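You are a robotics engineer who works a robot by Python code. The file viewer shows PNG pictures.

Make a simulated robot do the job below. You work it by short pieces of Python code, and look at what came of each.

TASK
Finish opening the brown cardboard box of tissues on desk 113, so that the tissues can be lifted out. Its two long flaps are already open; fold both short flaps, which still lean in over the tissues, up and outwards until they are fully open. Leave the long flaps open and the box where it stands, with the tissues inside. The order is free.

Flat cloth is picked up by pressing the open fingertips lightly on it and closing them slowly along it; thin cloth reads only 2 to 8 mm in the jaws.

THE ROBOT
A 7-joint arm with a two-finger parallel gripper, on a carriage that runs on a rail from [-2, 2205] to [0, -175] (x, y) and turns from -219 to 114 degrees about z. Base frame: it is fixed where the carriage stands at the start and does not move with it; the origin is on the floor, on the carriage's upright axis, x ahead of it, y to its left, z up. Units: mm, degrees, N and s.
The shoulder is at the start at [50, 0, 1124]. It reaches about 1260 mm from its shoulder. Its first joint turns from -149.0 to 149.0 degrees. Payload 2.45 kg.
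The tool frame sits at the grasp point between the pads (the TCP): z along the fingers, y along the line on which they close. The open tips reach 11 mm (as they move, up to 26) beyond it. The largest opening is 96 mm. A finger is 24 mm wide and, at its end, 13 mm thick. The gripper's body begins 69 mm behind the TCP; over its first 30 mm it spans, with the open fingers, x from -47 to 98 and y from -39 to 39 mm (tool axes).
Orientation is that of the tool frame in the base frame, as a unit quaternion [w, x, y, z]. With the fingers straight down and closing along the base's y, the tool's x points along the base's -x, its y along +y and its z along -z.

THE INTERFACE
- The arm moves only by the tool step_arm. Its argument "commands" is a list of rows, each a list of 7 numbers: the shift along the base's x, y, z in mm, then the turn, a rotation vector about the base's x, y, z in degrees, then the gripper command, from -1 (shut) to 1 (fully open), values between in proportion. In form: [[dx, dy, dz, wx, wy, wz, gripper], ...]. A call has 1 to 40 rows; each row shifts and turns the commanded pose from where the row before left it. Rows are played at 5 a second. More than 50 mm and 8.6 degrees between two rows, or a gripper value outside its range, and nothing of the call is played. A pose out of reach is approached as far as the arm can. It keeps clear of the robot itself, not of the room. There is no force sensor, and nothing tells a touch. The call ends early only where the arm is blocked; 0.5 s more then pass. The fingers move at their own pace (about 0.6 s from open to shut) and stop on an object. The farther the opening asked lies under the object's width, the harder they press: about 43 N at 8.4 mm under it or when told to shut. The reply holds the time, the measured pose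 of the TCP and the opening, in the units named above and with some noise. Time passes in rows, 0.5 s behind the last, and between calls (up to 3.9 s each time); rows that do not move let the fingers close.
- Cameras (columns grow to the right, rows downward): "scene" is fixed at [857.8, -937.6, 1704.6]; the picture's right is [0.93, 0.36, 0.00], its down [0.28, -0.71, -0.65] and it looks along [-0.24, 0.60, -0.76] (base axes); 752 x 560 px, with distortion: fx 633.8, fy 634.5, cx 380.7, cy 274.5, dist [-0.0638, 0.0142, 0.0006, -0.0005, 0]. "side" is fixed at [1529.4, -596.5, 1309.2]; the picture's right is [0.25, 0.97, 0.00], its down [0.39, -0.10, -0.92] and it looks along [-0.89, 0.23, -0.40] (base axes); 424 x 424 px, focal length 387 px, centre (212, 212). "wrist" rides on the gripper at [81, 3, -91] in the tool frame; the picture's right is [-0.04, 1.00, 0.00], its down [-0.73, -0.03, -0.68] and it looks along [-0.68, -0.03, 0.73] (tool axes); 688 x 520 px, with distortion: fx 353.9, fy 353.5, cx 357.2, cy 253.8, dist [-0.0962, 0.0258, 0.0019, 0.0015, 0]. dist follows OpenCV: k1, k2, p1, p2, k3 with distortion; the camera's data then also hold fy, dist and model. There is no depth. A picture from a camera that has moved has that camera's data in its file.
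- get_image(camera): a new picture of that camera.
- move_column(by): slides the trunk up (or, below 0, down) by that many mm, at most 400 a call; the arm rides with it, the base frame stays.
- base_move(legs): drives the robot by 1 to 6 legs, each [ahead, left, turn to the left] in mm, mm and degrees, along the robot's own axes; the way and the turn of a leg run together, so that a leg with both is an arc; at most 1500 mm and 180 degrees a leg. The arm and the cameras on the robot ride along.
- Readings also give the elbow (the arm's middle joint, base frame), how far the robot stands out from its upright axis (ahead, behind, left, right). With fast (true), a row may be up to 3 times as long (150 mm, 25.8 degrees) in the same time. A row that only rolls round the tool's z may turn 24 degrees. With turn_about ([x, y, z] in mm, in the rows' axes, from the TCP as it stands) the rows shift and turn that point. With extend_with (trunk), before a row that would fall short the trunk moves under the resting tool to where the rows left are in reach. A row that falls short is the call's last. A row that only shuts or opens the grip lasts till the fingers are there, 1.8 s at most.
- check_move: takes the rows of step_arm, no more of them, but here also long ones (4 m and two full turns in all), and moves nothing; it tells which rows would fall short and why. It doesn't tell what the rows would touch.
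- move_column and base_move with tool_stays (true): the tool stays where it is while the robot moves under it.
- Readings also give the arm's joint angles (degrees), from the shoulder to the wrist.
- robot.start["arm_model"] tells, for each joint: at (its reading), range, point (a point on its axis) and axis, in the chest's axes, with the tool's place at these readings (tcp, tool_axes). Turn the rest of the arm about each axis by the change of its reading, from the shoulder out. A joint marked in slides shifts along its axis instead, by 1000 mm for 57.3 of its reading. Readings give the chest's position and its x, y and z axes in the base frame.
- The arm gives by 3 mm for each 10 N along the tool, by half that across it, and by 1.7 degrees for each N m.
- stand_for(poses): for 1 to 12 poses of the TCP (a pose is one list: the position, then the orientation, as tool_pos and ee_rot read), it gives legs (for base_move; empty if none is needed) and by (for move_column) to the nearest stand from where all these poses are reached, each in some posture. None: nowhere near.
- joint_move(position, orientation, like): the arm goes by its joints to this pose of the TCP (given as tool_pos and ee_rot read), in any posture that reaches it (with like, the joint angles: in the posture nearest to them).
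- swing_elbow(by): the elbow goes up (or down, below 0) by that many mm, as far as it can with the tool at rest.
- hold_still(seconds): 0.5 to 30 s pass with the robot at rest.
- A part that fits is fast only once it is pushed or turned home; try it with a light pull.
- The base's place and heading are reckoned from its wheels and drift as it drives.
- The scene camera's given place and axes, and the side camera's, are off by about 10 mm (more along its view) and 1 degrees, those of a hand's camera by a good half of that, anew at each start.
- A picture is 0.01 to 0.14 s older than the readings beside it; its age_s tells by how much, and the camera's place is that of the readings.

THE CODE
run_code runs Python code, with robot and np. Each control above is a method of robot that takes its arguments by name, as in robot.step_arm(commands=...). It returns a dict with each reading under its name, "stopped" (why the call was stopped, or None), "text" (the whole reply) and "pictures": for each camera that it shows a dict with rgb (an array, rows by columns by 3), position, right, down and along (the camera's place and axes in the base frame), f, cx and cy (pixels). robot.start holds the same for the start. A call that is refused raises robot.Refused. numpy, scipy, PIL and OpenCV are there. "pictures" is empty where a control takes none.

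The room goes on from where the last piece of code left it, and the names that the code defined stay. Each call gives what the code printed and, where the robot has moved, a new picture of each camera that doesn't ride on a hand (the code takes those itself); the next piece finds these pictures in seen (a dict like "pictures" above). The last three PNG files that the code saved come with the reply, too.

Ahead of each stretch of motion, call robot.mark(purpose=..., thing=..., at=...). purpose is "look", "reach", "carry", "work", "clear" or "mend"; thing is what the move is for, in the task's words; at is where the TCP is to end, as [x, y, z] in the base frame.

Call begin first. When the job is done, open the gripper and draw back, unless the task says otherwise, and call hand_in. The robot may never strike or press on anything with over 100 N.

Request:
begin()

```text
The code runs in /workdir/runs/start0.
time_s: 0.0
tool_pos: [487.1, -772.0, 1110.6]
ee_rot: [0.001, -0.001, 1.0, 0.0]
finger_gap: 96.0
joint angles: [60.5, 102.9, 13.4, 12.4, 0.0, -102.9, -60.5]
elbow: [439.5, -689.1, 1305.3]
trunk travel left (down, up): [-629.0, 81.0]
robot x, y, heading: [-0.3, -0.9, 0.2]
stands out: [537.0, 267.0, 2416.0, 843.0]
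chest position: [0.3, -0.7, 1124.0]
chest axes: [[1.0, 0.0, 0.0], [0.0, 1.0, 0.0], [0.0, 0.0, 1.0]]
at 0 s; pictures: scene, side
```

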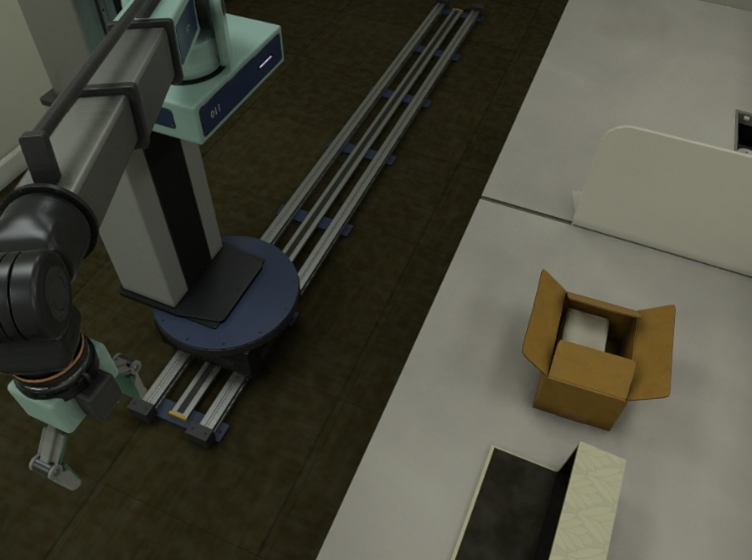

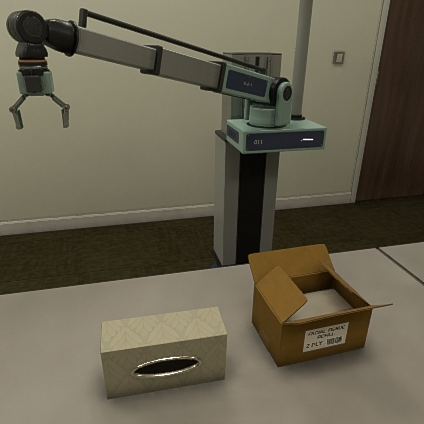

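```python
import json
from PIL import Image
s=robot.start
print(s.keys())
print(s['text'])
print(json.dumps(s['arm_model'],default=str))
for k,p in s['pictures'].items():
    print(k,{a:b for a,b in p.items() if a!='rgb'})
P=s['pictures']
Image.fromarray(P['scene']['rgb']).crop((480,240,720,460)).resize((1200,1100),Image.BICUBIC).save('a.png')
Image.fromarray(P['side']['rgb']).crop((230,225,410,385)).resize((1260,1120),Image.BICUBIC).save('b.png')
w=robot.get_image(camera='wrist')
print(w.keys())
print({a:b for a,b in w['pictures']['wrist'].items() if a!='rgb'})
Image.fromarray(w['pictures']['wrist']['rgb']).save('c.png')
```

```text
dict_keys(['stopped', 'text', 'time_s', 'tool_pos', 'ee_rot', 'finger_gap', 'joint angles', 'elbow', 'trunk travel left (down, up)', 'robot x, y, heading', 'stands out', 'chest position', 'chest axes', 'pictures', 'arm_model'])
time_s: 0.0
tool_pos: [487.1, -772.0, 1110.6]
ee_rot: [0.001, -0.001, 1.0, 0.0]
finger_gap: 96.0
joint angles: [60.5, 102.9, 13.4, 12.4, 0.0, -102.9, -60.5]
elbow: [439.5, -689.1, 1305.3]
trunk travel left (down, up): [-629.0, 81.0]
robot x, y, heading: [-0.3, -0.9, 0.2]
stands out: [537.0, 267.0, 2416.0, 843.0]
chest position: [0.3, -0.7, 1124.0]
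chest axes: [[1.0, 0.0, 0.0], [0.0, 1.0, 0.0], [0.0, 0.0, 1.0]]
{"at": [60.52, 102.89, 13.42, 12.42, 0.0, -102.89, -60.51], "range": [[-147.0, 147.0], [38.0, 138.0], [0.0, 17.0], [0.0, 17.0], [-164.0, 164.0], [-115.0, 115.0], [-172.0, 172.0]], "point": [[50.0, 0.0, -130.0], [50.0, 0.0, 0.0], [325.5, -487.2, 128.1], [439.1, -688.1, 180.9], [439.1, -688.1, 180.9], [487.1, -773.0, 203.2], [487.1, -773.0, 138.2]], "axis": [[0.0, 0.0, -1.0], [-0.8705, -0.4922, 0.0], [0.4798, -0.8486, 0.2231], [0.4798, -0.8486, 0.2231], [0.4798, -0.8486, 0.2231], [-0.8705, -0.4922, 0.0001], [-0.0001, 0.0, -1.0]], "slides": [false, false, true, true, false, false, false], "tcp": [487.1, -773.0, -13.4], "tool_axes": [[-1.0, 0.0001, 0.0001], [0.0001, 1.0, 0.0], [-0.0001, 0.0, -1.0]]}
scene {'position': array([ 857.8, -937.6, 1704.6]), 'right': array([0.9316, 0.3636, 0.    ]), 'down': array([ 0.2773, -0.7105, -0.6468]), 'along': array([-0.2352,  0.6025, -0.7627]), 'f': 633.8, 'cx': 380.7, 'cy': 274.5, 'fy': 634.5, 'dist': array([-0.0638,  0.0142,  0.0006, -0.0005,  0.    ]), 'model': 'radial', 'age_s': 0.05}
wrist {'position': array([ 406.9, -770.1, 1203.4]), 'right': array([0.0414, 0.9991, 0.0018]), 'down': array([ 0.7329, -0.0316,  0.6796]), 'along': array([ 0.6791, -0.0267, -0.7336]), 'f': 353.9, 'cx': 357.2, 'cy': 253.8, 'fy': 353.5, 'dist': array([-0.0962,  0.0258,  0.0019,  0.0015,  0.    ]), 'model': 'radial', 'age_s': 0.04}
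side {'position': array([1529.4, -596.5, 1309.2]), 'right': array([0.2478, 0.9688, 0.    ]), 'down': array([ 0.3898, -0.0997, -0.9155]), 'along': array([-0.8869,  0.2269, -0.4024]), 'f': 386.9, 'cx': 212.0, 'cy': 212.0, 'age_s': 0.047}
dict_keys(['stopped', 'text', 'taken', 'pictures'])
{'position': array([ 406.9, -770.1, 1203.4]), 'right': array([0.0414, 0.9991, 0.0018]), 'down': array([ 0.7329, -0.0316,  0.6796]), 'along': array([ 0.6791, -0.0267, -0.7336]), 'f': 353.9, 'cx': 357.2, 'cy': 253.8, 'fy': 353.5, 'dist': array([-0.0962,  0.0258,  0.0019,  0.0015,  0.    ]), 'model': 'radial', 'age_s': 0.04}
at 0 s; pictures: a.png, b.png, c.png
```

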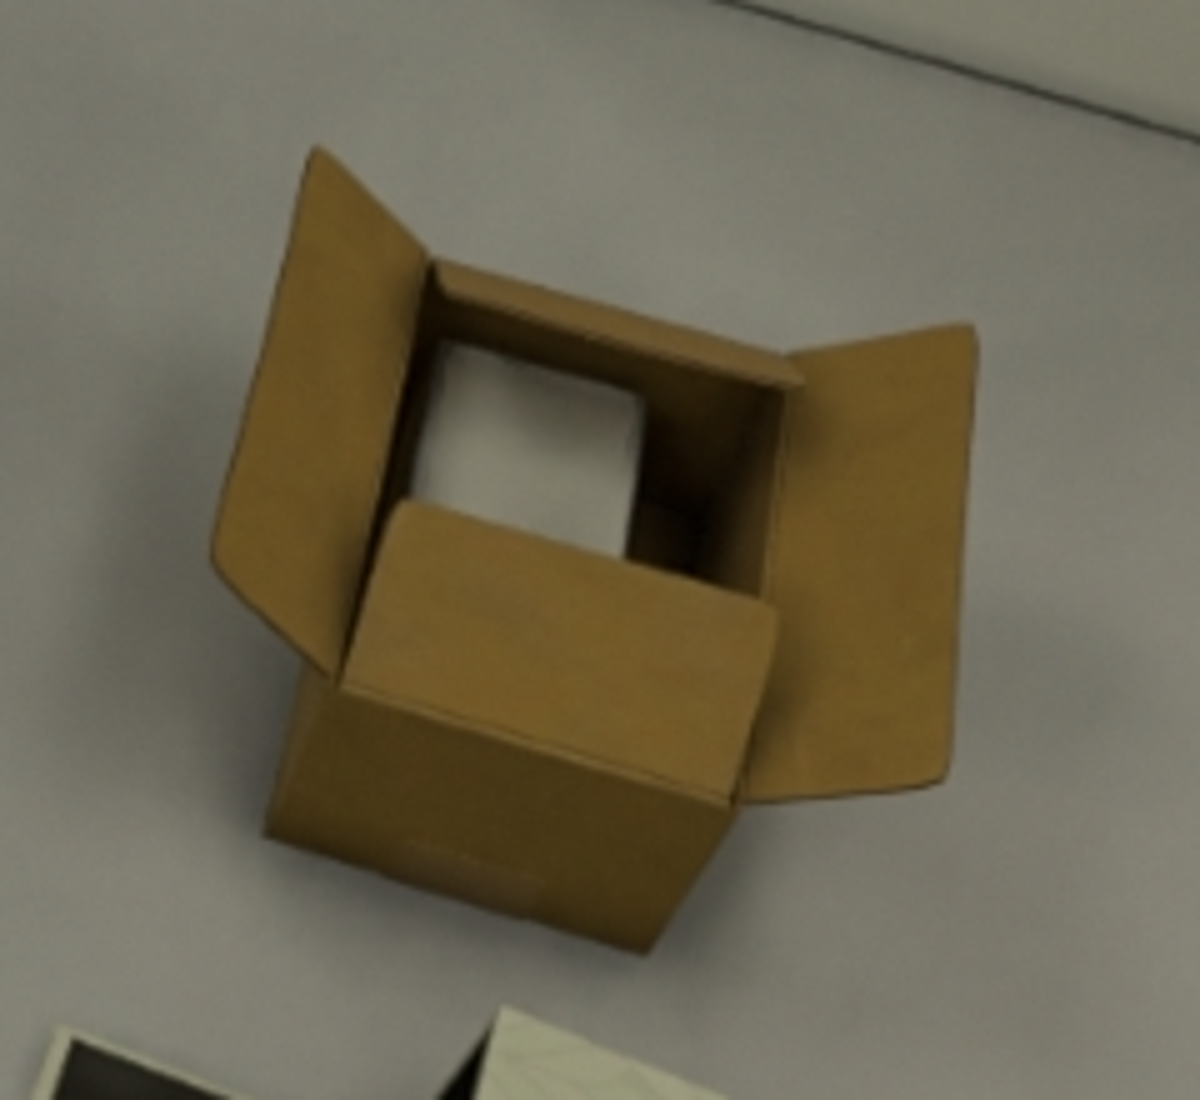

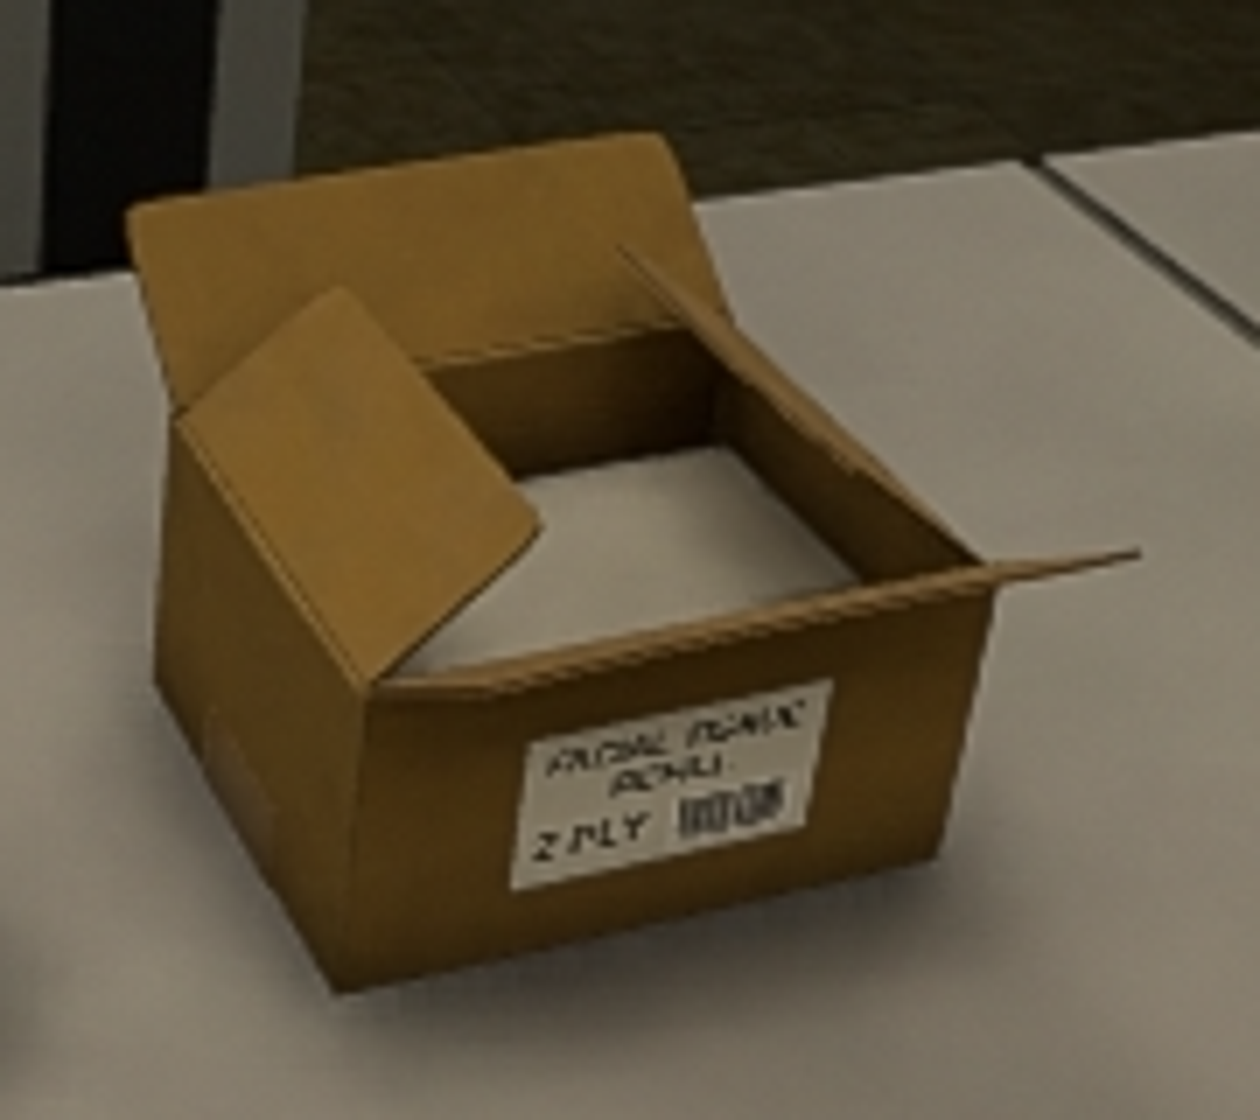

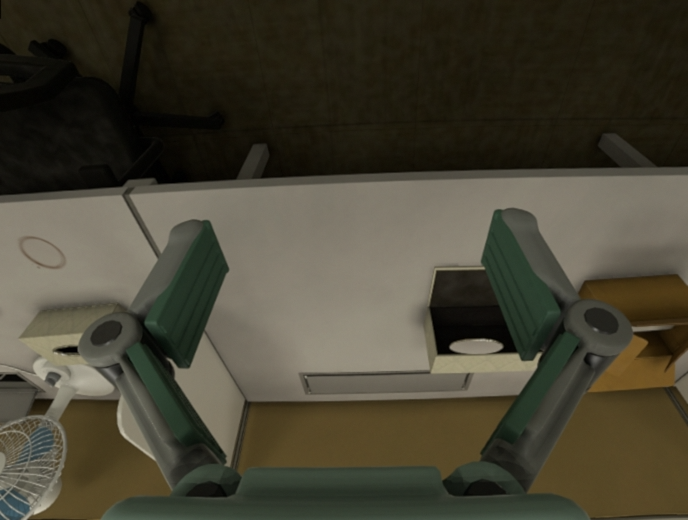

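```python
import cv2
from scipy.spatial.transform import Rotation as Rot
np.set_printoptions(precision=1,suppress=True)
def Kof(p):
    return np.array([[p['f'],0,p['cx']],[0,p.get('fy',p['f']),p['cy']],[0,0,1.]]), np.array(p.get('dist',np.zeros(5)),float)
def ray(p,uv):
    K,d=Kof(p)
    n=cv2.undistortPoints(np.array([[uv]],float),K,d)[0,0]
    v=n[0]*p['right']+n[1]*p['down']+p['along']
    return np.array(p['position']),v/np.linalg.norm(v)
def proj(p,X):
    K,d=Kof(p)
    X=np.atleast_2d(X)-p['position']
    c=np.stack([X@p['right'],X@p['down'],X@p['along']],1)
    return cv2.projectPoints(c,np.zeros(3),np.zeros(3),K,d)[0][:,0]
def tri(rays):
    A=np.zeros((3,3));b=np.zeros(3)
    for o,v in rays:
        M=np.eye(3)-np.outer(v,v);A+=M;b+=M@o
    X=np.linalg.solve(A,b)
    return X,[np.linalg.norm(np.cross(X-o,v)) for o,v in rays]
def onz(p,uv,z):
    o,v=ray(p,uv);return o+v*(z-o[2])/v[2]
sc=lambda u,v:(480+(u+.5)/5-.5,240+(v+.5)/5-.5)
sd=lambda u,v:(230+(u+.5)/7-.5,225+(v+.5)/7-.5)
pts={'A':((338,684),(176,420)),'B':((738,803),(368,688)),'C':((790,355),(990,568)),'D':((432,260),(735,322)),
'A0':((265,833),(155,682)),'B0':((647,955),(336,995)),'Ta':((403,498),(340,285)),'Tb':((780,605),(545,525)),
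'Td':((443,292),(618,245)),'Tc':((805,383),(860,470)),'La':((210,560),(124,208)),'Ld':((315,144),(662,130)),'Lb':((947,783),(497,690)),'Lc':((977,323),(1140,552))}
X={}
for k,(a,b) in pts.items():
    X[k],e=tri([ray(P['scene'],sc(*a)),ray(P['side'],sd(*b))]);print(k,X[k],np.array(e))
for a,b in ['AB','BC','CD','DA',('A','Ta'),('B','Tb'),('C','Tc'),('D','Td'),('A','La'),('B','Lb'),('C','Lc'),('D','Ld')]:
    print(a,b,X[b]-X[a],np.linalg.norm(X[a]-X[b]))
Image.fromarray(P['scene']['rgb']).resize((1504,1120),Image.BICUBIC).save('a.png')
Image.fromarray(P['side']['rgb']).resize((1272,1272),Image.BICUBIC).save('b.png')
```

```text
A [ 912.3 -355.5  854. ] [7.8 7.8]
B [1036.5 -351.6  854.7] [9.5 9.5]
C [1032.1 -170.6  854.4] [8.6 8.6]
D [ 908.9 -174.1  855.4] [9.2 9.2]
A0 [ 907.3 -355.8  755.4] [7.7 7.7]
B0 [1036.3 -352.3  753.5] [9. 9.]
Ta [ 915.3 -308.5  894. ] [7.8 7.8]
Tb [1032.2 -304.3  892.9] [8.5 8.5]
Td [ 912.5 -219.4  891.8] [8.5 8.5]
Tc [1030.3 -214.4  892.3] [8.4 8.4]
La [ 863.8 -355.9  897.6] [7.5 7.5]
Ld [ 859.5 -175.8  896.8] [8.4 8.4]
Lb [1086.8 -346.3  892.5] [11. 11.]
Lc [1081.1 -170.9  895.4] [8.6 8.6]
A B [124.2   3.8   0.8] 124.25641531577936
B C [ -4.4 181.1  -0.4] 181.1170464053091
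C D [-123.2   -3.5    1. ] 123.29979520460695
D A [   3.4 -181.4   -1.4] 181.41999932687182
A Ta [ 3.  46.9 40. ] 61.758572681528236
B Tb [-4.3 47.3 38.2] 60.936933203095464
C Tc [ -1.8 -43.8  37.9] 57.96300486792469
D Td [  3.7 -45.3  36.4] 58.250406932541225
A La [-48.5  -0.5  43.7] 65.26646737809375
B Lb [50.3  5.3 37.7] 63.116603848326825
C Lc [49.  -0.3 41. ] 63.87495850645507
D Ld [-49.4  -1.7  41.4] 64.47606372024872
at 0 s; pictures: a.png, b.png
```

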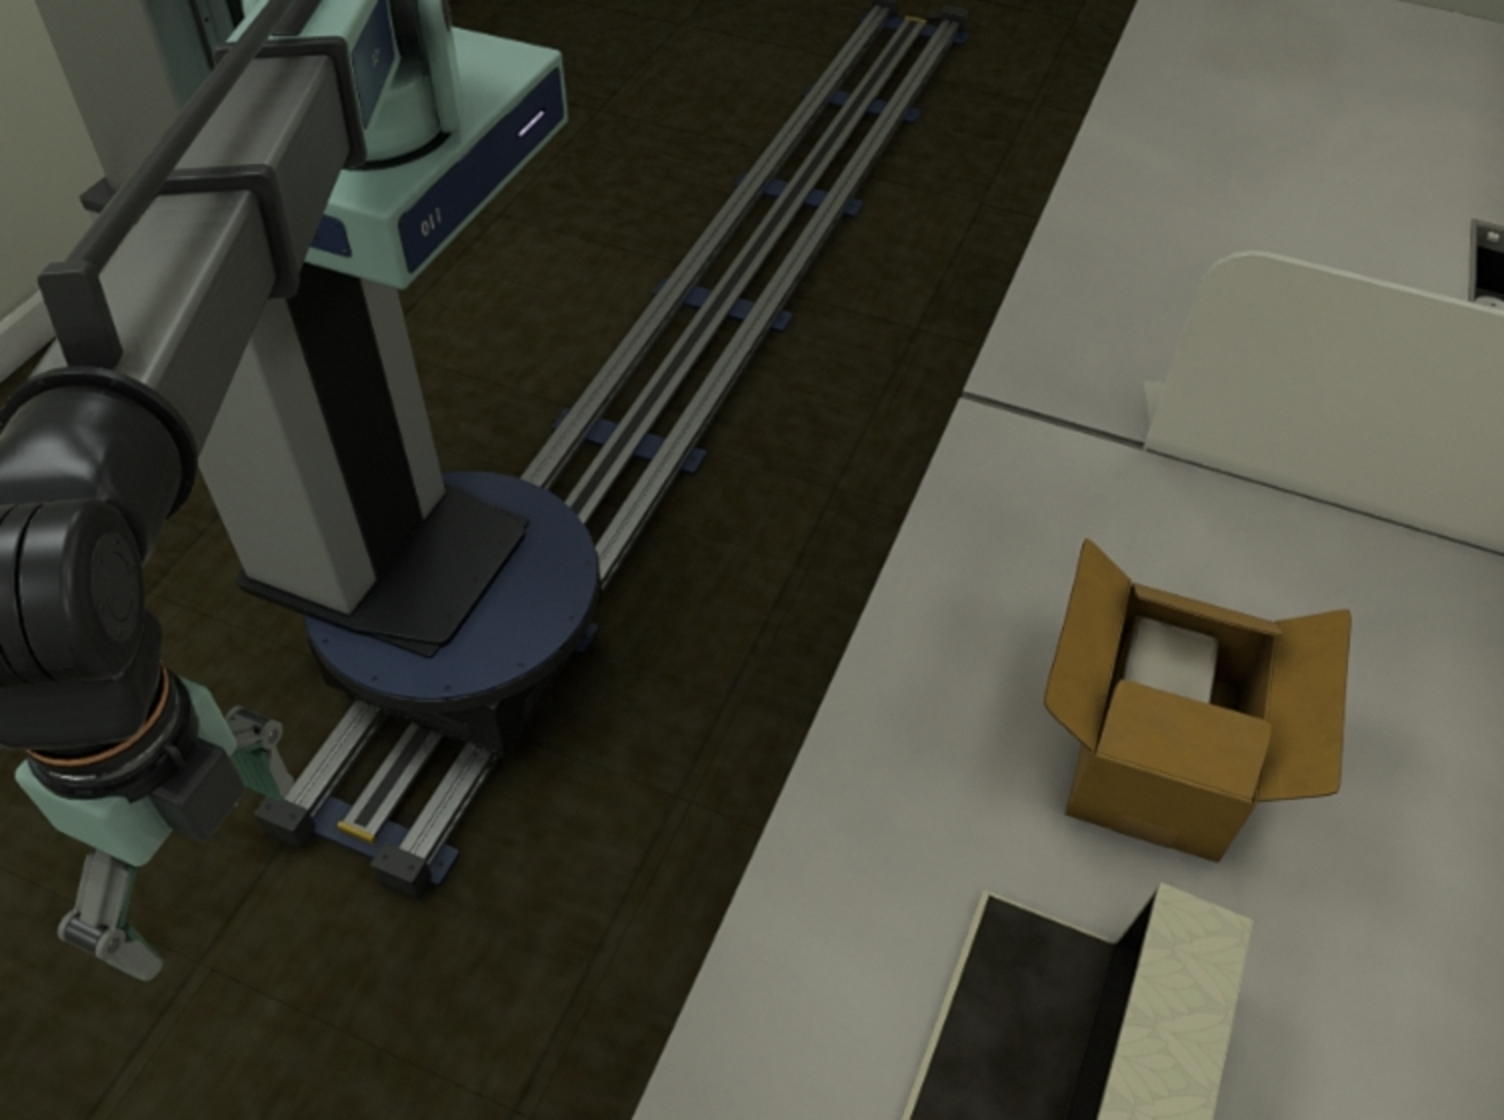

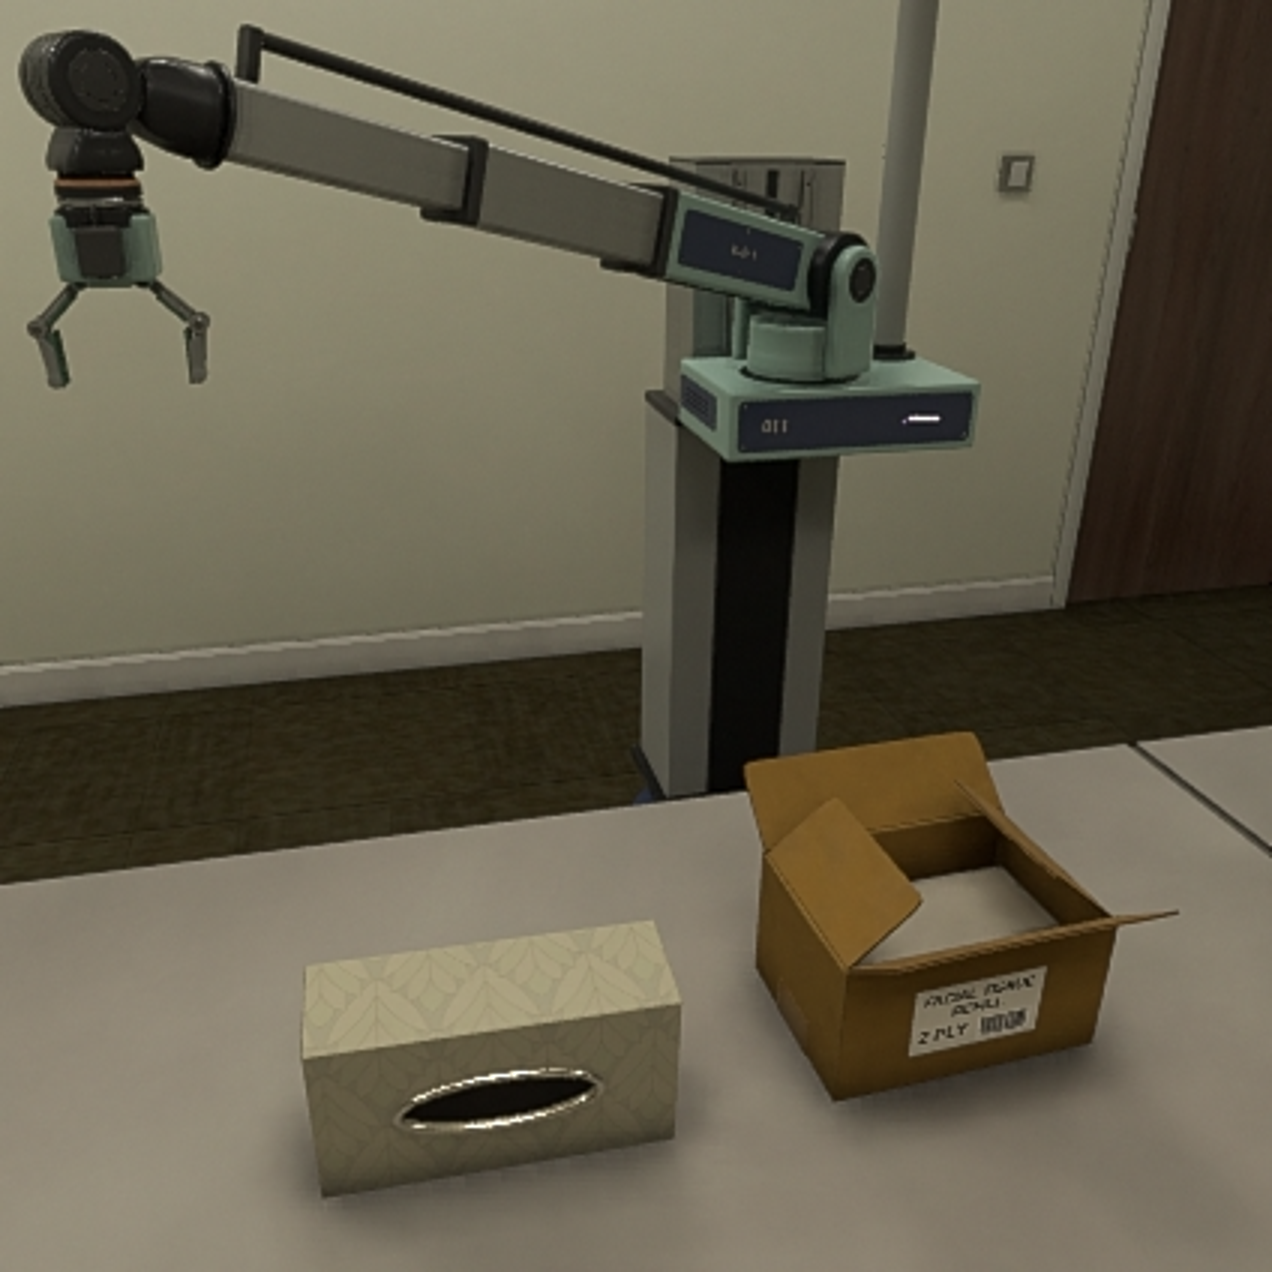

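```python
for nm,a,b in [('disp top -x+y',(1162/2,885/2),(654/3,921/3)),('disp top +x+y',(1253/2,920/2),(682/3,1003/3)),('desk seam',(964/2,395/2),(1132/3,742/3))]:
    print(nm,tri([ray(P['scene'],a),ray(P['side'],b)]))
print('divider foot',onz(P['scene'],(1145/2,448/2),754),onz(P['scene'],(1500/2,553/2),754))
o,v=ray(P['scene'],(1260/2,253/2)); y=onz(P['scene'],(1145/2,448/2),754)[1]; print('div top',o+v*(y-o[1])/v[1])
print('tissue',tri([ray(P['scene'],sc(445,343)),ray(P['side'],sd(722,445))]))
# fingertips as seen now
print('tips',tri([ray(P['scene'],(155/2,972/2)),ray(P['side'],(58/3,387/3))]))
print(proj(P['side'],[[487,-772-54,1099.6],[487,-772+54,1099.6]])*3, proj(P['scene'],[[487,-772-54,1099.6],[487,-772+54,1099.6]])*2)
r=robot.check_move(commands=[[450,510,-110,0,0,0,-1],[35,0,-100,-20,0,0,-1],[0,-140,-30,20,0,0,-1],[0,140,60,20,0,0,-1],[0,140,-60,-20,0,0,-1]])
print(r['text'])
```

```text
disp top -x+y (array([ 979.7, -452.7,  865.7]), [np.float64(9.644962370841702), np.float64(9.644962370841755)])
disp top +x+y (array([1046.5, -454.3,  860.6]), [np.float64(9.083242771715222), np.float64(9.083242771715325)])
desk seam (array([692.1, 107.3, 758.4]), [np.float64(7.538830601040901), np.float64(7.538830601040763)])
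divider foot [893.1  92.4 754. ] [1256.3   78.   754. ]
div top [ 937.5   92.4 1018.8]
tissue (array([ 922.1, -180.7,  821.1]), [np.float64(8.399079371791041), np.float64(8.399079371791085)])
tips (array([ 497. , -822.2, 1112.9]), [np.float64(4.930215846063746), np.float64(4.930215846063615)])
[[ 52.9 403.6]
 [191.2 396.7]] [[146.4 971.6]
 [272.3 793.3]]
every row is in reach
at 0 s; pictures: scene, side
```

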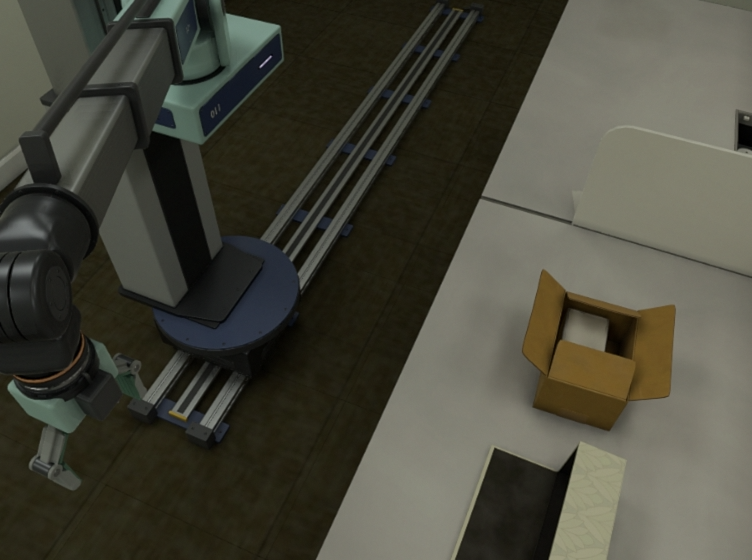

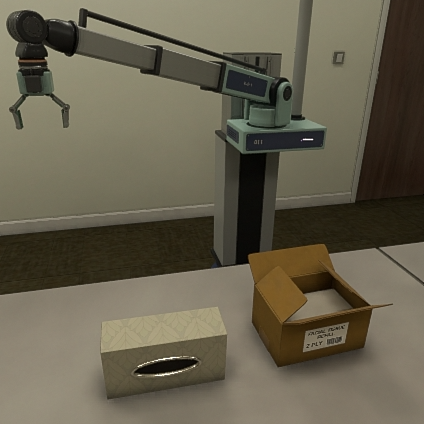

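```python
def q2R(q): return Rot.from_quat([q[1],q[2],q[3],q[0]])
R0=Rot.from_matrix(np.diag([-1,1,-1.]))
def ori(tilt,yaw=1.5): return Rot.from_euler('z',yaw,degrees=True)*Rot.from_euler('x',tilt,degrees=True)*R0
cur={'p':np.array(s['tool_pos'],float),'R':q2R(s['ee_rot'])}
def rows_of(poses):
    p,R=cur['p'],cur['R'];rows=[]
    for q,Q,g in poses:
        rows.append([*map(float,q-p),*map(float,(Q*R.inv()).as_rotvec(degrees=True)),float(g)]);p,R=q,Q
    return rows
def play(poses):
    r=robot.step_arm(commands=rows_of(poses))
    cur['p'],cur['R']=np.array(poses[-1][0],float),poses[-1][1]
    print('stopped',r['stopped'],'t',r['time_s'],'pos',r['tool_pos'],'aim',cur['p'],'rot err',(q2R(r['ee_rot'])*cur['R'].inv()).as_rotvec(degrees=True),'gap',r['finger_gap'],r['joint angles'])
    return r
from scipy.spatial.transform import Slerp
def ease(n):
    t=np.arange(1,n+1)/n
    return 0.5*(t+ (3*t**2-2*t**3)*1.0)*0+ (3*t**2-2*t**3)
def bez(C,t):
    C=[np.array(c,float) for c in C]
    while len(C)>1: C=[a*(1-t)+b*t for a,b in zip(C[:-1],C[1:])]
    return C[0]
goal=np.array([940,-255,975.]);Rg=ori(-20)
sl=Slerp([0,1],Rot.concatenate([cur['R'],Rg]))
poses=[(bez([cur['p'],[800,-400,1090],goal],t),sl(t),max(-1,1-3*t)) for t in ease(24)]
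print(np.max(np.linalg.norm(np.array(rows_of(poses))[:,:3],axis=1)))
robot.mark(purpose='reach',thing='near short flap of the box',at=goal.tolist())
r=play(poses)
W1=robot.get_image(camera='wrist')['pictures']['wrist'];r1=r
Image.fromarray(W1['rgb']).resize((1376,1040),Image.BICUBIC).save('c.png')
```

```text
46.7348597595269
stopped None t 5.3 pos [940.0, -256.1, 976.7] aim [ 940. -255.  975.] rot err [ 0.1 -0.  -0.3] gap 0.3 [11.6, 93.5, 13.3, 12.4, -19.4, -88.9, -13.2]
at 5 s; pictures: scene, side, c.png
```

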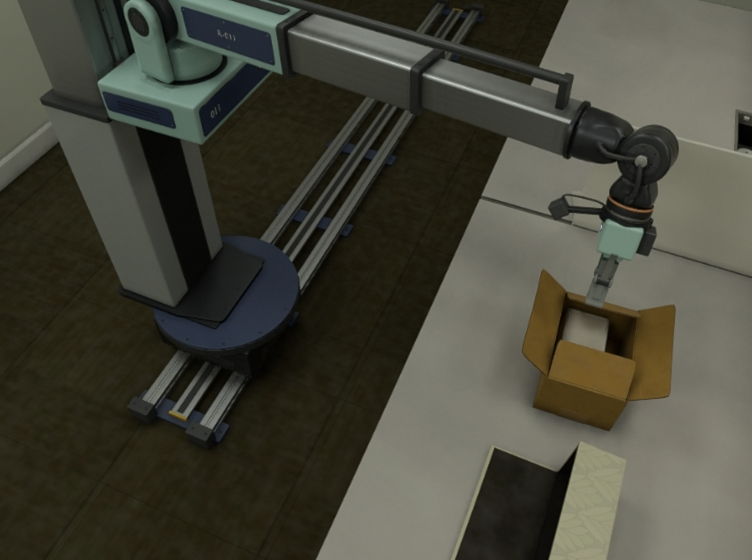

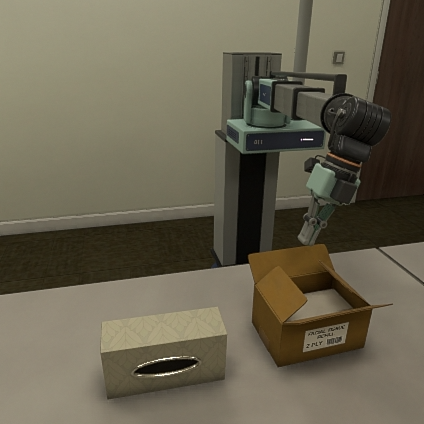

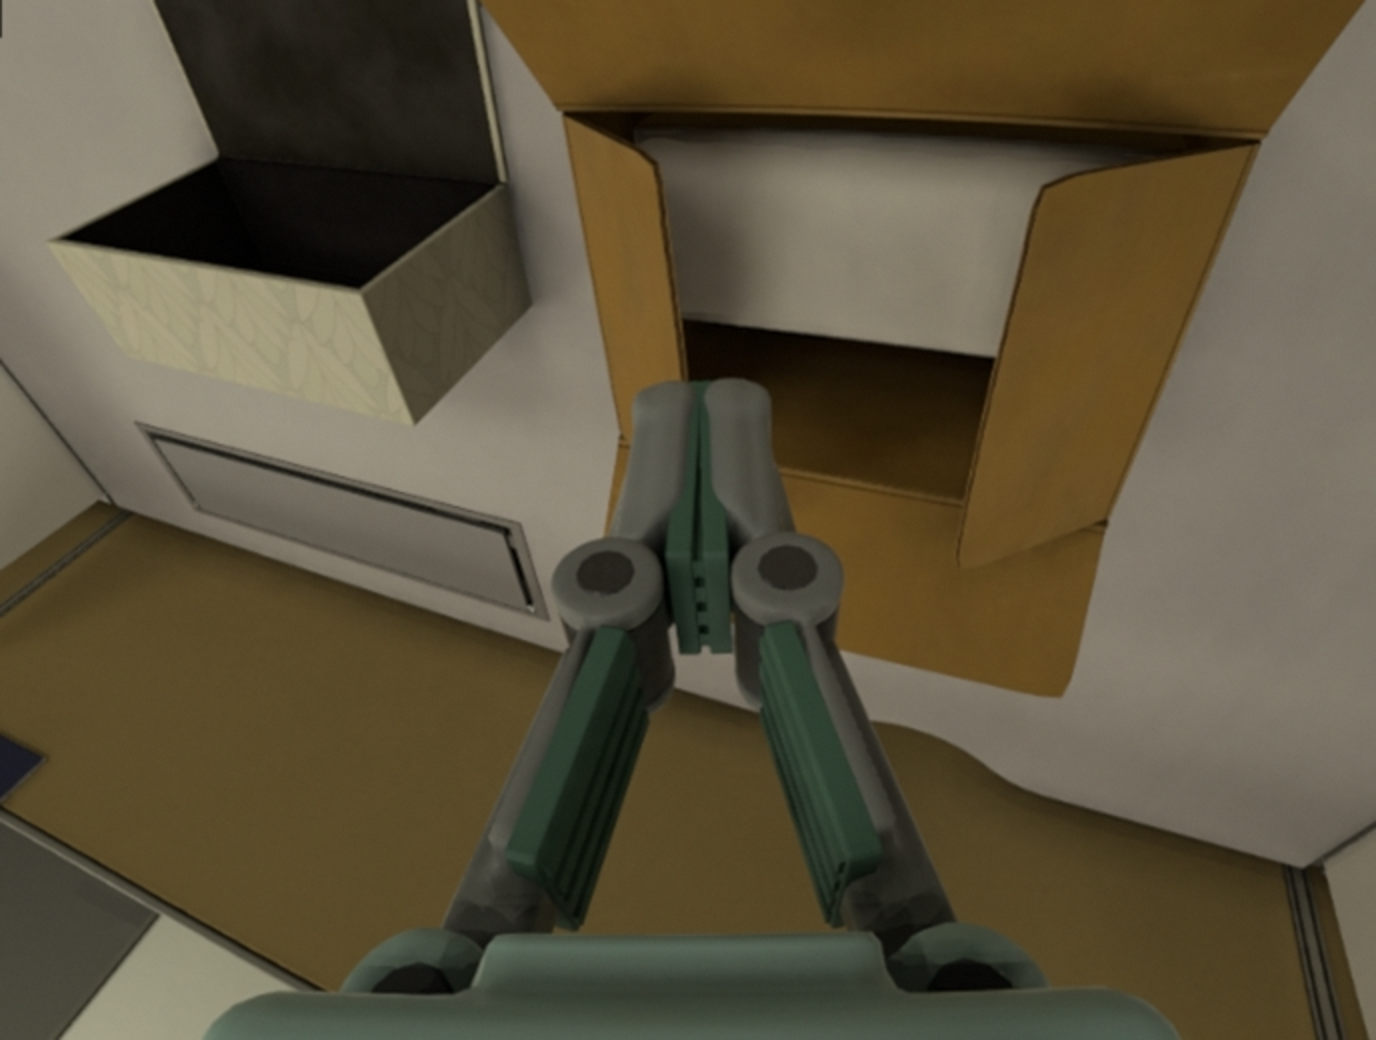

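```python
S1=dict(seen)
def crops(S,box1=(480,240,720,460),box2=(230,185,410,385)):
    a=Image.fromarray(S['scene']['rgb']).crop(box1);a.resize((a.width*5,a.height*5),Image.BICUBIC).save('a.png')
    b=Image.fromarray(S['side']['rgb']).crop(box2);b.resize((b.width*6,b.height*6),Image.BICUBIC).save('b.png')
crops(S1)
wp={'A':(565,112),'D':(1262,138),'B':(622,440),'C':(1106,524),'Ta':(657,160),'Td':(1040,186),'Tc':(957,568),'Lc':(1068,697)}
for k,v in wp.items(): print(k,proj(W1,X[k])[0]*2,v,onz(W1,(v[0]/2-.25,v[1]/2-.25),X[k][2]),X[k])
R1=q2R(r1['ee_rot']);tip=np.array(r1['tool_pos'])+R1.apply([0,0,26])
print(tip,(proj(S1['scene'],tip)-[480,240])*5,(proj(S1['side'],tip)-[230,185])*6,proj(W1,tip+R1.apply([10,0,0]))*2)
```

```text
A [552.7 106.2] (565, 112) [ 913.7 -351.5  854. ] [ 912.3 -355.5  854. ]
D [1210.1  152.7] (1262, 138) [ 904.2 -164.6  855.4] [ 908.9 -174.1  855.4]
B [608.  428.8] (622, 440) [1040.7 -345.9  854.7] [1036.5 -351.6  854.7]
C [1070.2  518.2] (1106, 524) [1031.  -158.9  854.4] [1032.1 -170.6  854.4]
Ta [636.2 166.1] (657, 160) [ 913.3 -302.8  894. ] [ 915.3 -308.5  894. ]
Td [1009.3  190.3] (1040, 186) [ 910.7 -213.4  891.8] [ 912.5 -219.4  891.8]
Tc [933.5 560.4] (957, 568) [1031.1 -206.8  892.3] [1030.3 -214.4  892.3]
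Lc [1025.2  689.7] (1068, 697) [1078.6 -156.8  895.4] [1081.1 -170.9  895.4]
[ 940.2 -265.   952.3] [[556.6 276.2]] [[440.5 362.6]] [[721.6 359.9]]
at 5 s; pictures: a.png, b.png
```

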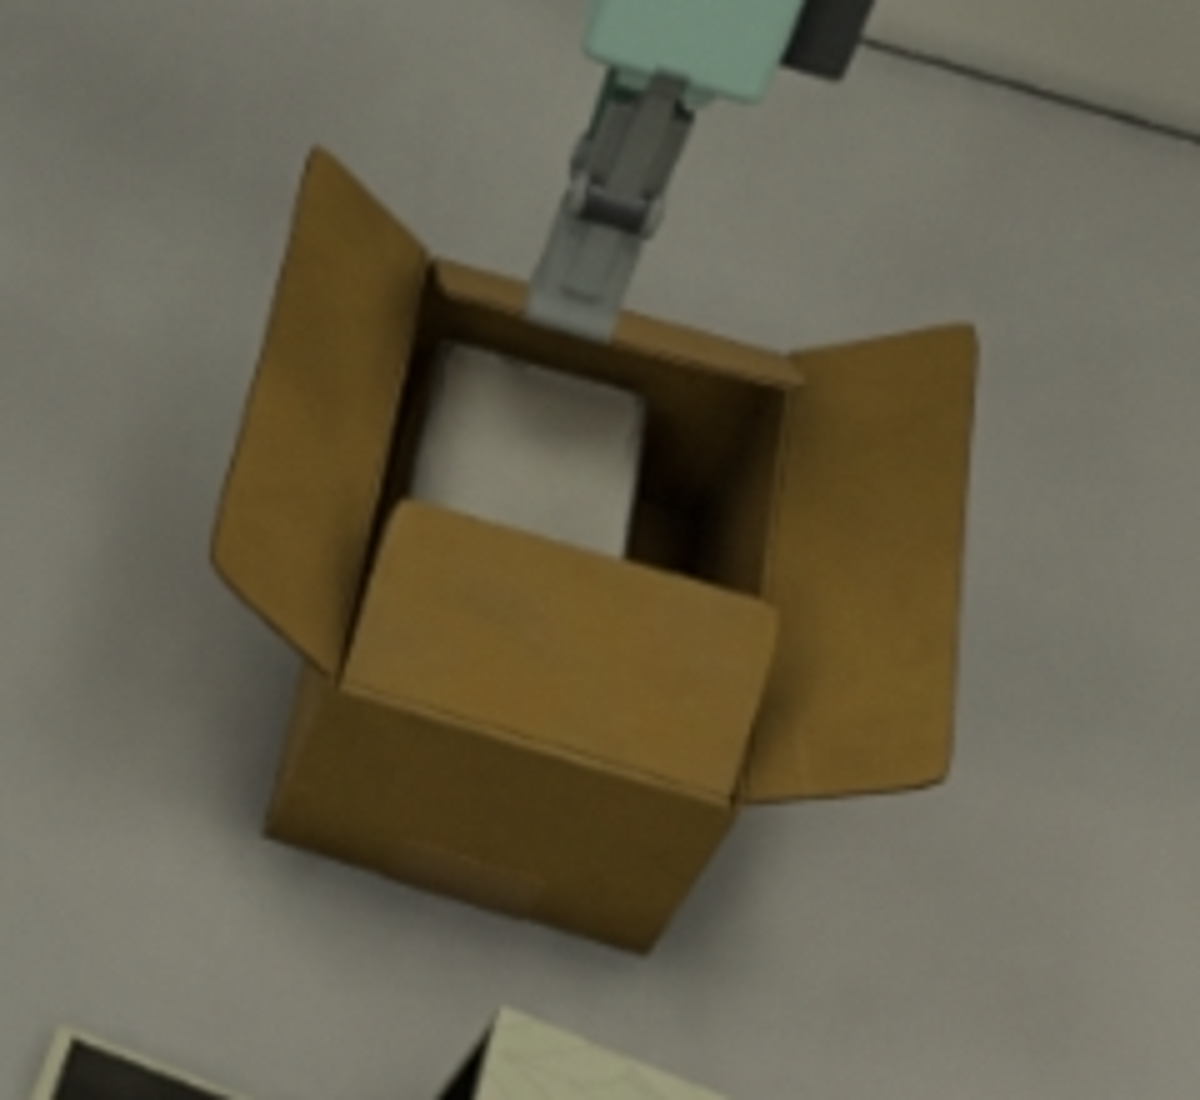

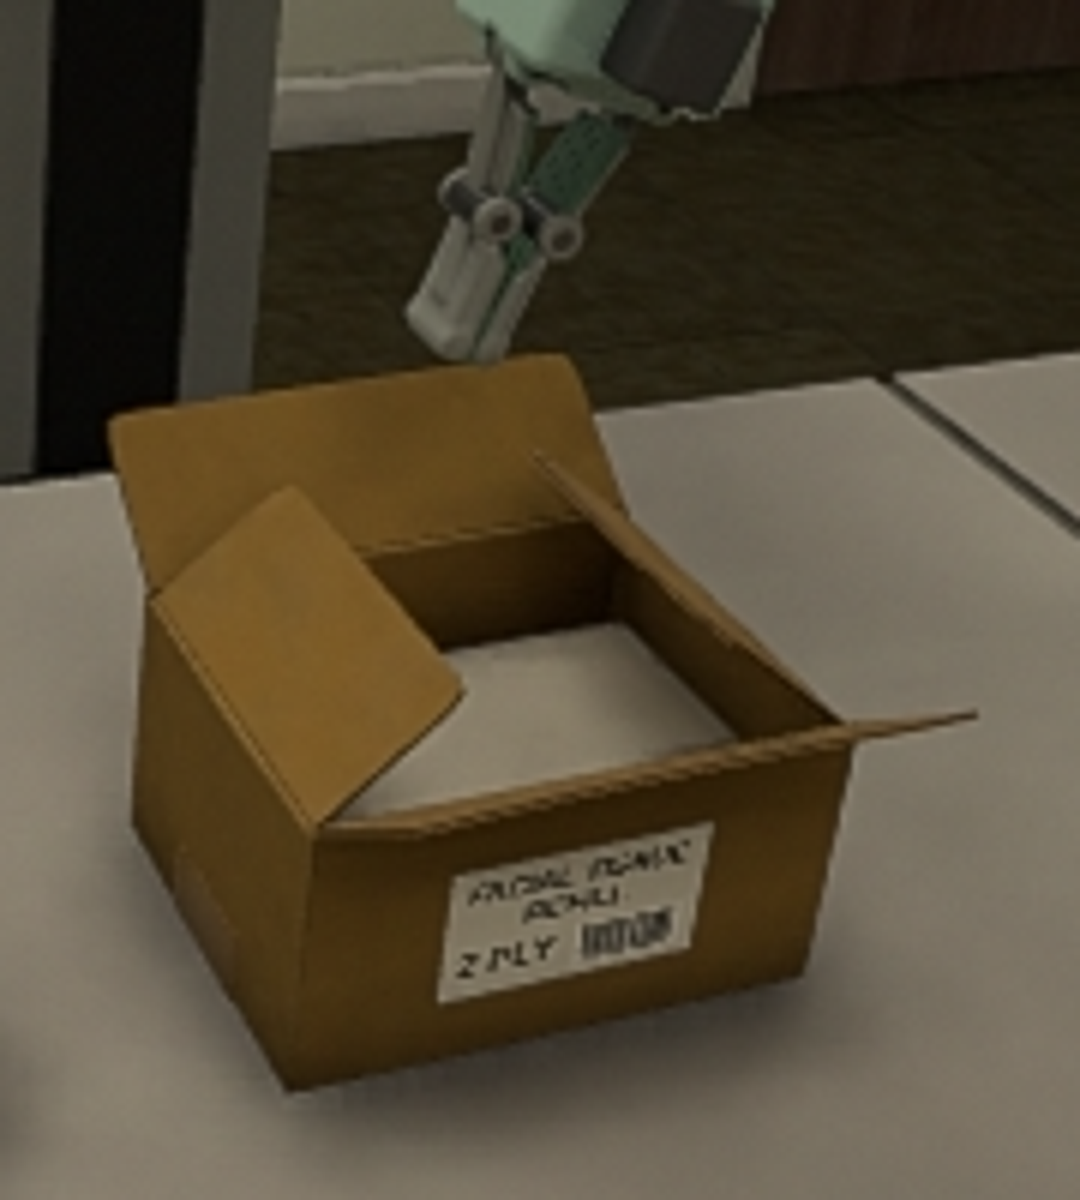

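```python
from scipy.optimize import least_squares
sd6=lambda u,v:(230+(u+.5)/6-.5,185+(v+.5)/6-.5)
w2=lambda u,v:((u+.5)/2-.5,(v+.5)/2-.5)
def adj(p,d):
    q=dict(p);R=Rot.from_rotvec(d[3:],degrees=True)
    q['position']=np.array(p['position'])+d[:3]
    for k in('right','down','along'):q[k]=R.apply(p[k])
    return q
names=list(X)
p1=np.array(r1['tool_pos']);T1=lambda v:p1+R1.apply(v)
p0=np.array(s['tool_pos']);T0=lambda v:p0+q2R(s['ee_rot']).apply(v)
def unpack(x):
    return adj(P['scene'],x[0:6]),adj(P['side'],x[6:12]),adj(W1,x[12:18]),x[18:22],{k:x[22+3*i:25+3*i] for i,k in enumerate(names)}
def res(x):
    a,b,w,(tz,kx,ky,kz),Y=unpack(x);e=[]
    e+=list(x[0:3]/10)+list(x[3:6]/.8)+list(x[6:9]/10)+list(x[9:12]/.8)+list(x[12:15]/4)+list(x[15:18]/.5)
    e+=[(tz-25)/2,(kx-14)/3]
    for k in names:
        e+=list((proj(a,Y[k])[0]-sc(*pts[k][0]))/.6)+list((proj(b,Y[k])[0]-sd(*pts[k][1]))/.6)
        if k in wp:e+=list((proj(w,Y[k])[0]-w2(*wp[k]))/1.5)
    for c,Xp,uv,sg in [(b,T1([-11,0,tz-1]),sd6(474,362),.8),(a,T1([11,-9,tz-2]),sc(528,318),1),(a,T1([-11,-9,tz-2]),sc(610,342),1),(w,T1([11,0,tz-1]),w2(702,382),2.5),
        (w,T1([kx,-ky,kz]),w2(604,572),1.5),(w,T1([kx,ky,kz]),w2(786,567),1.5),(b,T1([-kx,-ky,kz]),sd6(497,218),.5),(b,T1([-kx,ky,kz]),sd6(561,236),.5),
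        (b,T0([-5,-54,11]),(58/3-.33,387/3-.33),1),(b,T0([-5,54,11]),(197/3-.33,383/3-.33),1)]:
        e+=list((proj(c,Xp)[0]-uv)/sg)
    zs=np.array([Y[k][2] for k in 'ABCD']);e+=list((zs-zs.mean())/1)
    return np.array(e)
x0=np.r_[np.zeros(18),25,14,12,-15,np.concatenate([X[k] for k in names])]
f=least_squares(res,x0);print(f.cost,f.x[:22]);print(f.fun[-24:])
CA,CB,CW,g,Y=unpack(f.x)
for k in names:print(k,Y[k])
```

```text
16.013149534199925 [ -0.1   0.8   0.2   0.6  -0.5   1.    1.2  -4.   -6.6   0.7  -0.2   0.2
  -1.    2.9  -4.2  -0.1   0.4  -0.2  24.7  11.   12.3 -23. ]
[-1.3 -0.5  0.6  0.1 -1.3 -0.4 -0.2 -0.1  0.   0.   0.1  0.2  0.4  0.6
  0.3  0.2 -0.1  0.3 -0.   0.1 -0.2  0.5 -0.  -0.2]
A [ 910.3 -348.1  851. ]
B [1035.1 -342.6  851.7]
C [1026.6 -157.9  851.2]
D [ 902.  -162.5  851. ]
A0 [ 906.1 -347.1  751.4]
B0 [1036.  -342.6  751. ]
Ta [ 910.9 -300.2  890. ]
Tb [1029.  -294.9  890.1]
Td [ 907.6 -211.1  889.5]
Tc [1025.4 -204.4  890.2]
La [ 860.6 -349.   893.6]
Ld [ 852.1 -166.1  892.9]
Lb [1085.  -337.2  890. ]
Lc [1074.8 -156.4  891.3]
at 5 s; pictures: none, as the robot has not moved
```

```python
YAW=2.5
ey=np.array([-np.sin(np.radians(YAW)),np.cos(np.radians(YAW)),0]);ez=np.array([0,0,1.])
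H={-1:(Y['A']+Y['B'])/2,1:(Y['C']+Y['D'])/2}
def pose_c(side,C,t):
    # C: centre of the leading fingertip's rounding (outward, up) from the hinge; t: fingers point outward by t
    tr=np.radians(t);zt=np.array([np.sin(tr),-np.cos(tr)]);n=np.array([np.cos(tr),np.sin(tr)])
    c=np.array(C,float)-6.5*n-19*zt
    return (H[side]+side*ey*c[0]+ez*c[1],ori(side*t,YAW),-1)
def arcC(th,r=47):
    a=np.radians(th);return r*np.array([-np.cos(a),np.sin(a)])+7.5*np.array([-np.sin(a),-np.cos(a)])
def tilt(th): return float(np.interp(th,[70,190],[20,-12]))
def pose_a(side,th,r=47): return pose_c(side,arcC(th,r),tilt(th))
def resample(poses,n,prof=None):
    pp=np.array([cur['p']]+[p[0] for p in poses]);RR=Rot.concatenate([cur['R']]+[p[1] for p in poses])
    d=np.r_[0,np.cumsum(np.linalg.norm(np.diff(pp,axis=0),axis=1)+1e-6)];d/=d[-1]
    sl=Slerp(d,RR);tt=ease(n) if prof is None else prof
    return [(np.array([np.interp(t,d,pp[:,i]) for i in range(3)]),sl(min(t,1)),-1) for t in tt]
side=-1
pin=pose_c(side,(-58,18),20)
print(pin[0],[ (th,arcC(th)) for th in (35,45,55,65,75,90)])
ctrl=[cur['p'],pin[0]+np.array([0,28,85]),pin[0]+np.array([0,18,30]),pin[0]]
sl=Slerp([0,1],Rot.concatenate([cur['R'],pin[1]]))
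tt=np.arange(1,9)/8; tt=0.75*(3*tt**2-2*tt**3)+0.25*tt
down=[(bez(ctrl,t),sl(t),-1) for t in tt]
sweep=[pose_c(side,(-50,18),20)]+[pose_a(side,th) for th in np.arange(39,112,8)]
for p in down+sweep:print(p[0])
robot.mark(purpose='reach',thing='near short flap of the box',at=pin[0].tolist())
r=play(down)
robot.mark(purpose='work',thing='near short flap of the box',at=sweep[-1][0].tolist())
r=play(sweep)
def look(name='c.png'):
    S={c:robot.get_image(camera=c)['pictures'][c] for c in('scene','side','wrist')}
    crops(S);Image.fromarray(S['wrist']['rgb']).resize((1376,1040),Image.BICUBIC).save(name);return S
S2=look()
```

```text
[ 969.6 -274.8  885. ] [(35, array([-42.8,  20.8])), (45, array([-38.5,  27.9])), (55, array([-33.1,  34.2])), (65, array([-26.7,  39.4])), (75, array([-19.4,  43.5])), (90, array([-7.5, 47. ]))]
[ 945.3 -253.7  973.5]
[ 953.3 -252.3  967.9]
[ 960.7 -252.5  956.3]
[ 965.9 -255.1  939.4]
[ 968.5 -259.9  920.3]
[ 969.4 -265.9  903.1]
[ 969.6 -271.5  891. ]
[ 969.6 -274.8  885. ]
[ 969.9 -282.8  885. ]
[ 970.3 -291.6  890.7]
[ 970.5 -295.3  896.2]
[ 970.7 -299.7  901.2]
[ 970.9 -304.8  905.4]
[ 971.1 -310.5  909. ]
[ 971.4 -317.1  912.2]
[ 971.7 -324.1  914.5]
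[ 972.1 -331.3  915.8]
[ 972.4 -338.6  916.2]
[ 972.7 -345.8  915.6]
stopped None t 7.4 pos [969.9, -276.4, 884.9] aim [ 969.6 -274.8  885. ] rot err [ 0.1  0.  -0.3] gap 0.3 [12.5, 87.8, 14.2, 13.3, -19.4, -83.0, -13.1]
stopped None t 10.1 pos [972.3, -346.6, 916.4] aim [ 972.7 -345.8  915.6] rot err [ 0.  -0.1 -0.3] gap 0.3 [18.8, 90.3, 15.1, 14.3, -8.5, -87.0, -20.8]
at 10 s; pictures: scene, side, a.png, b.png, c.png
```

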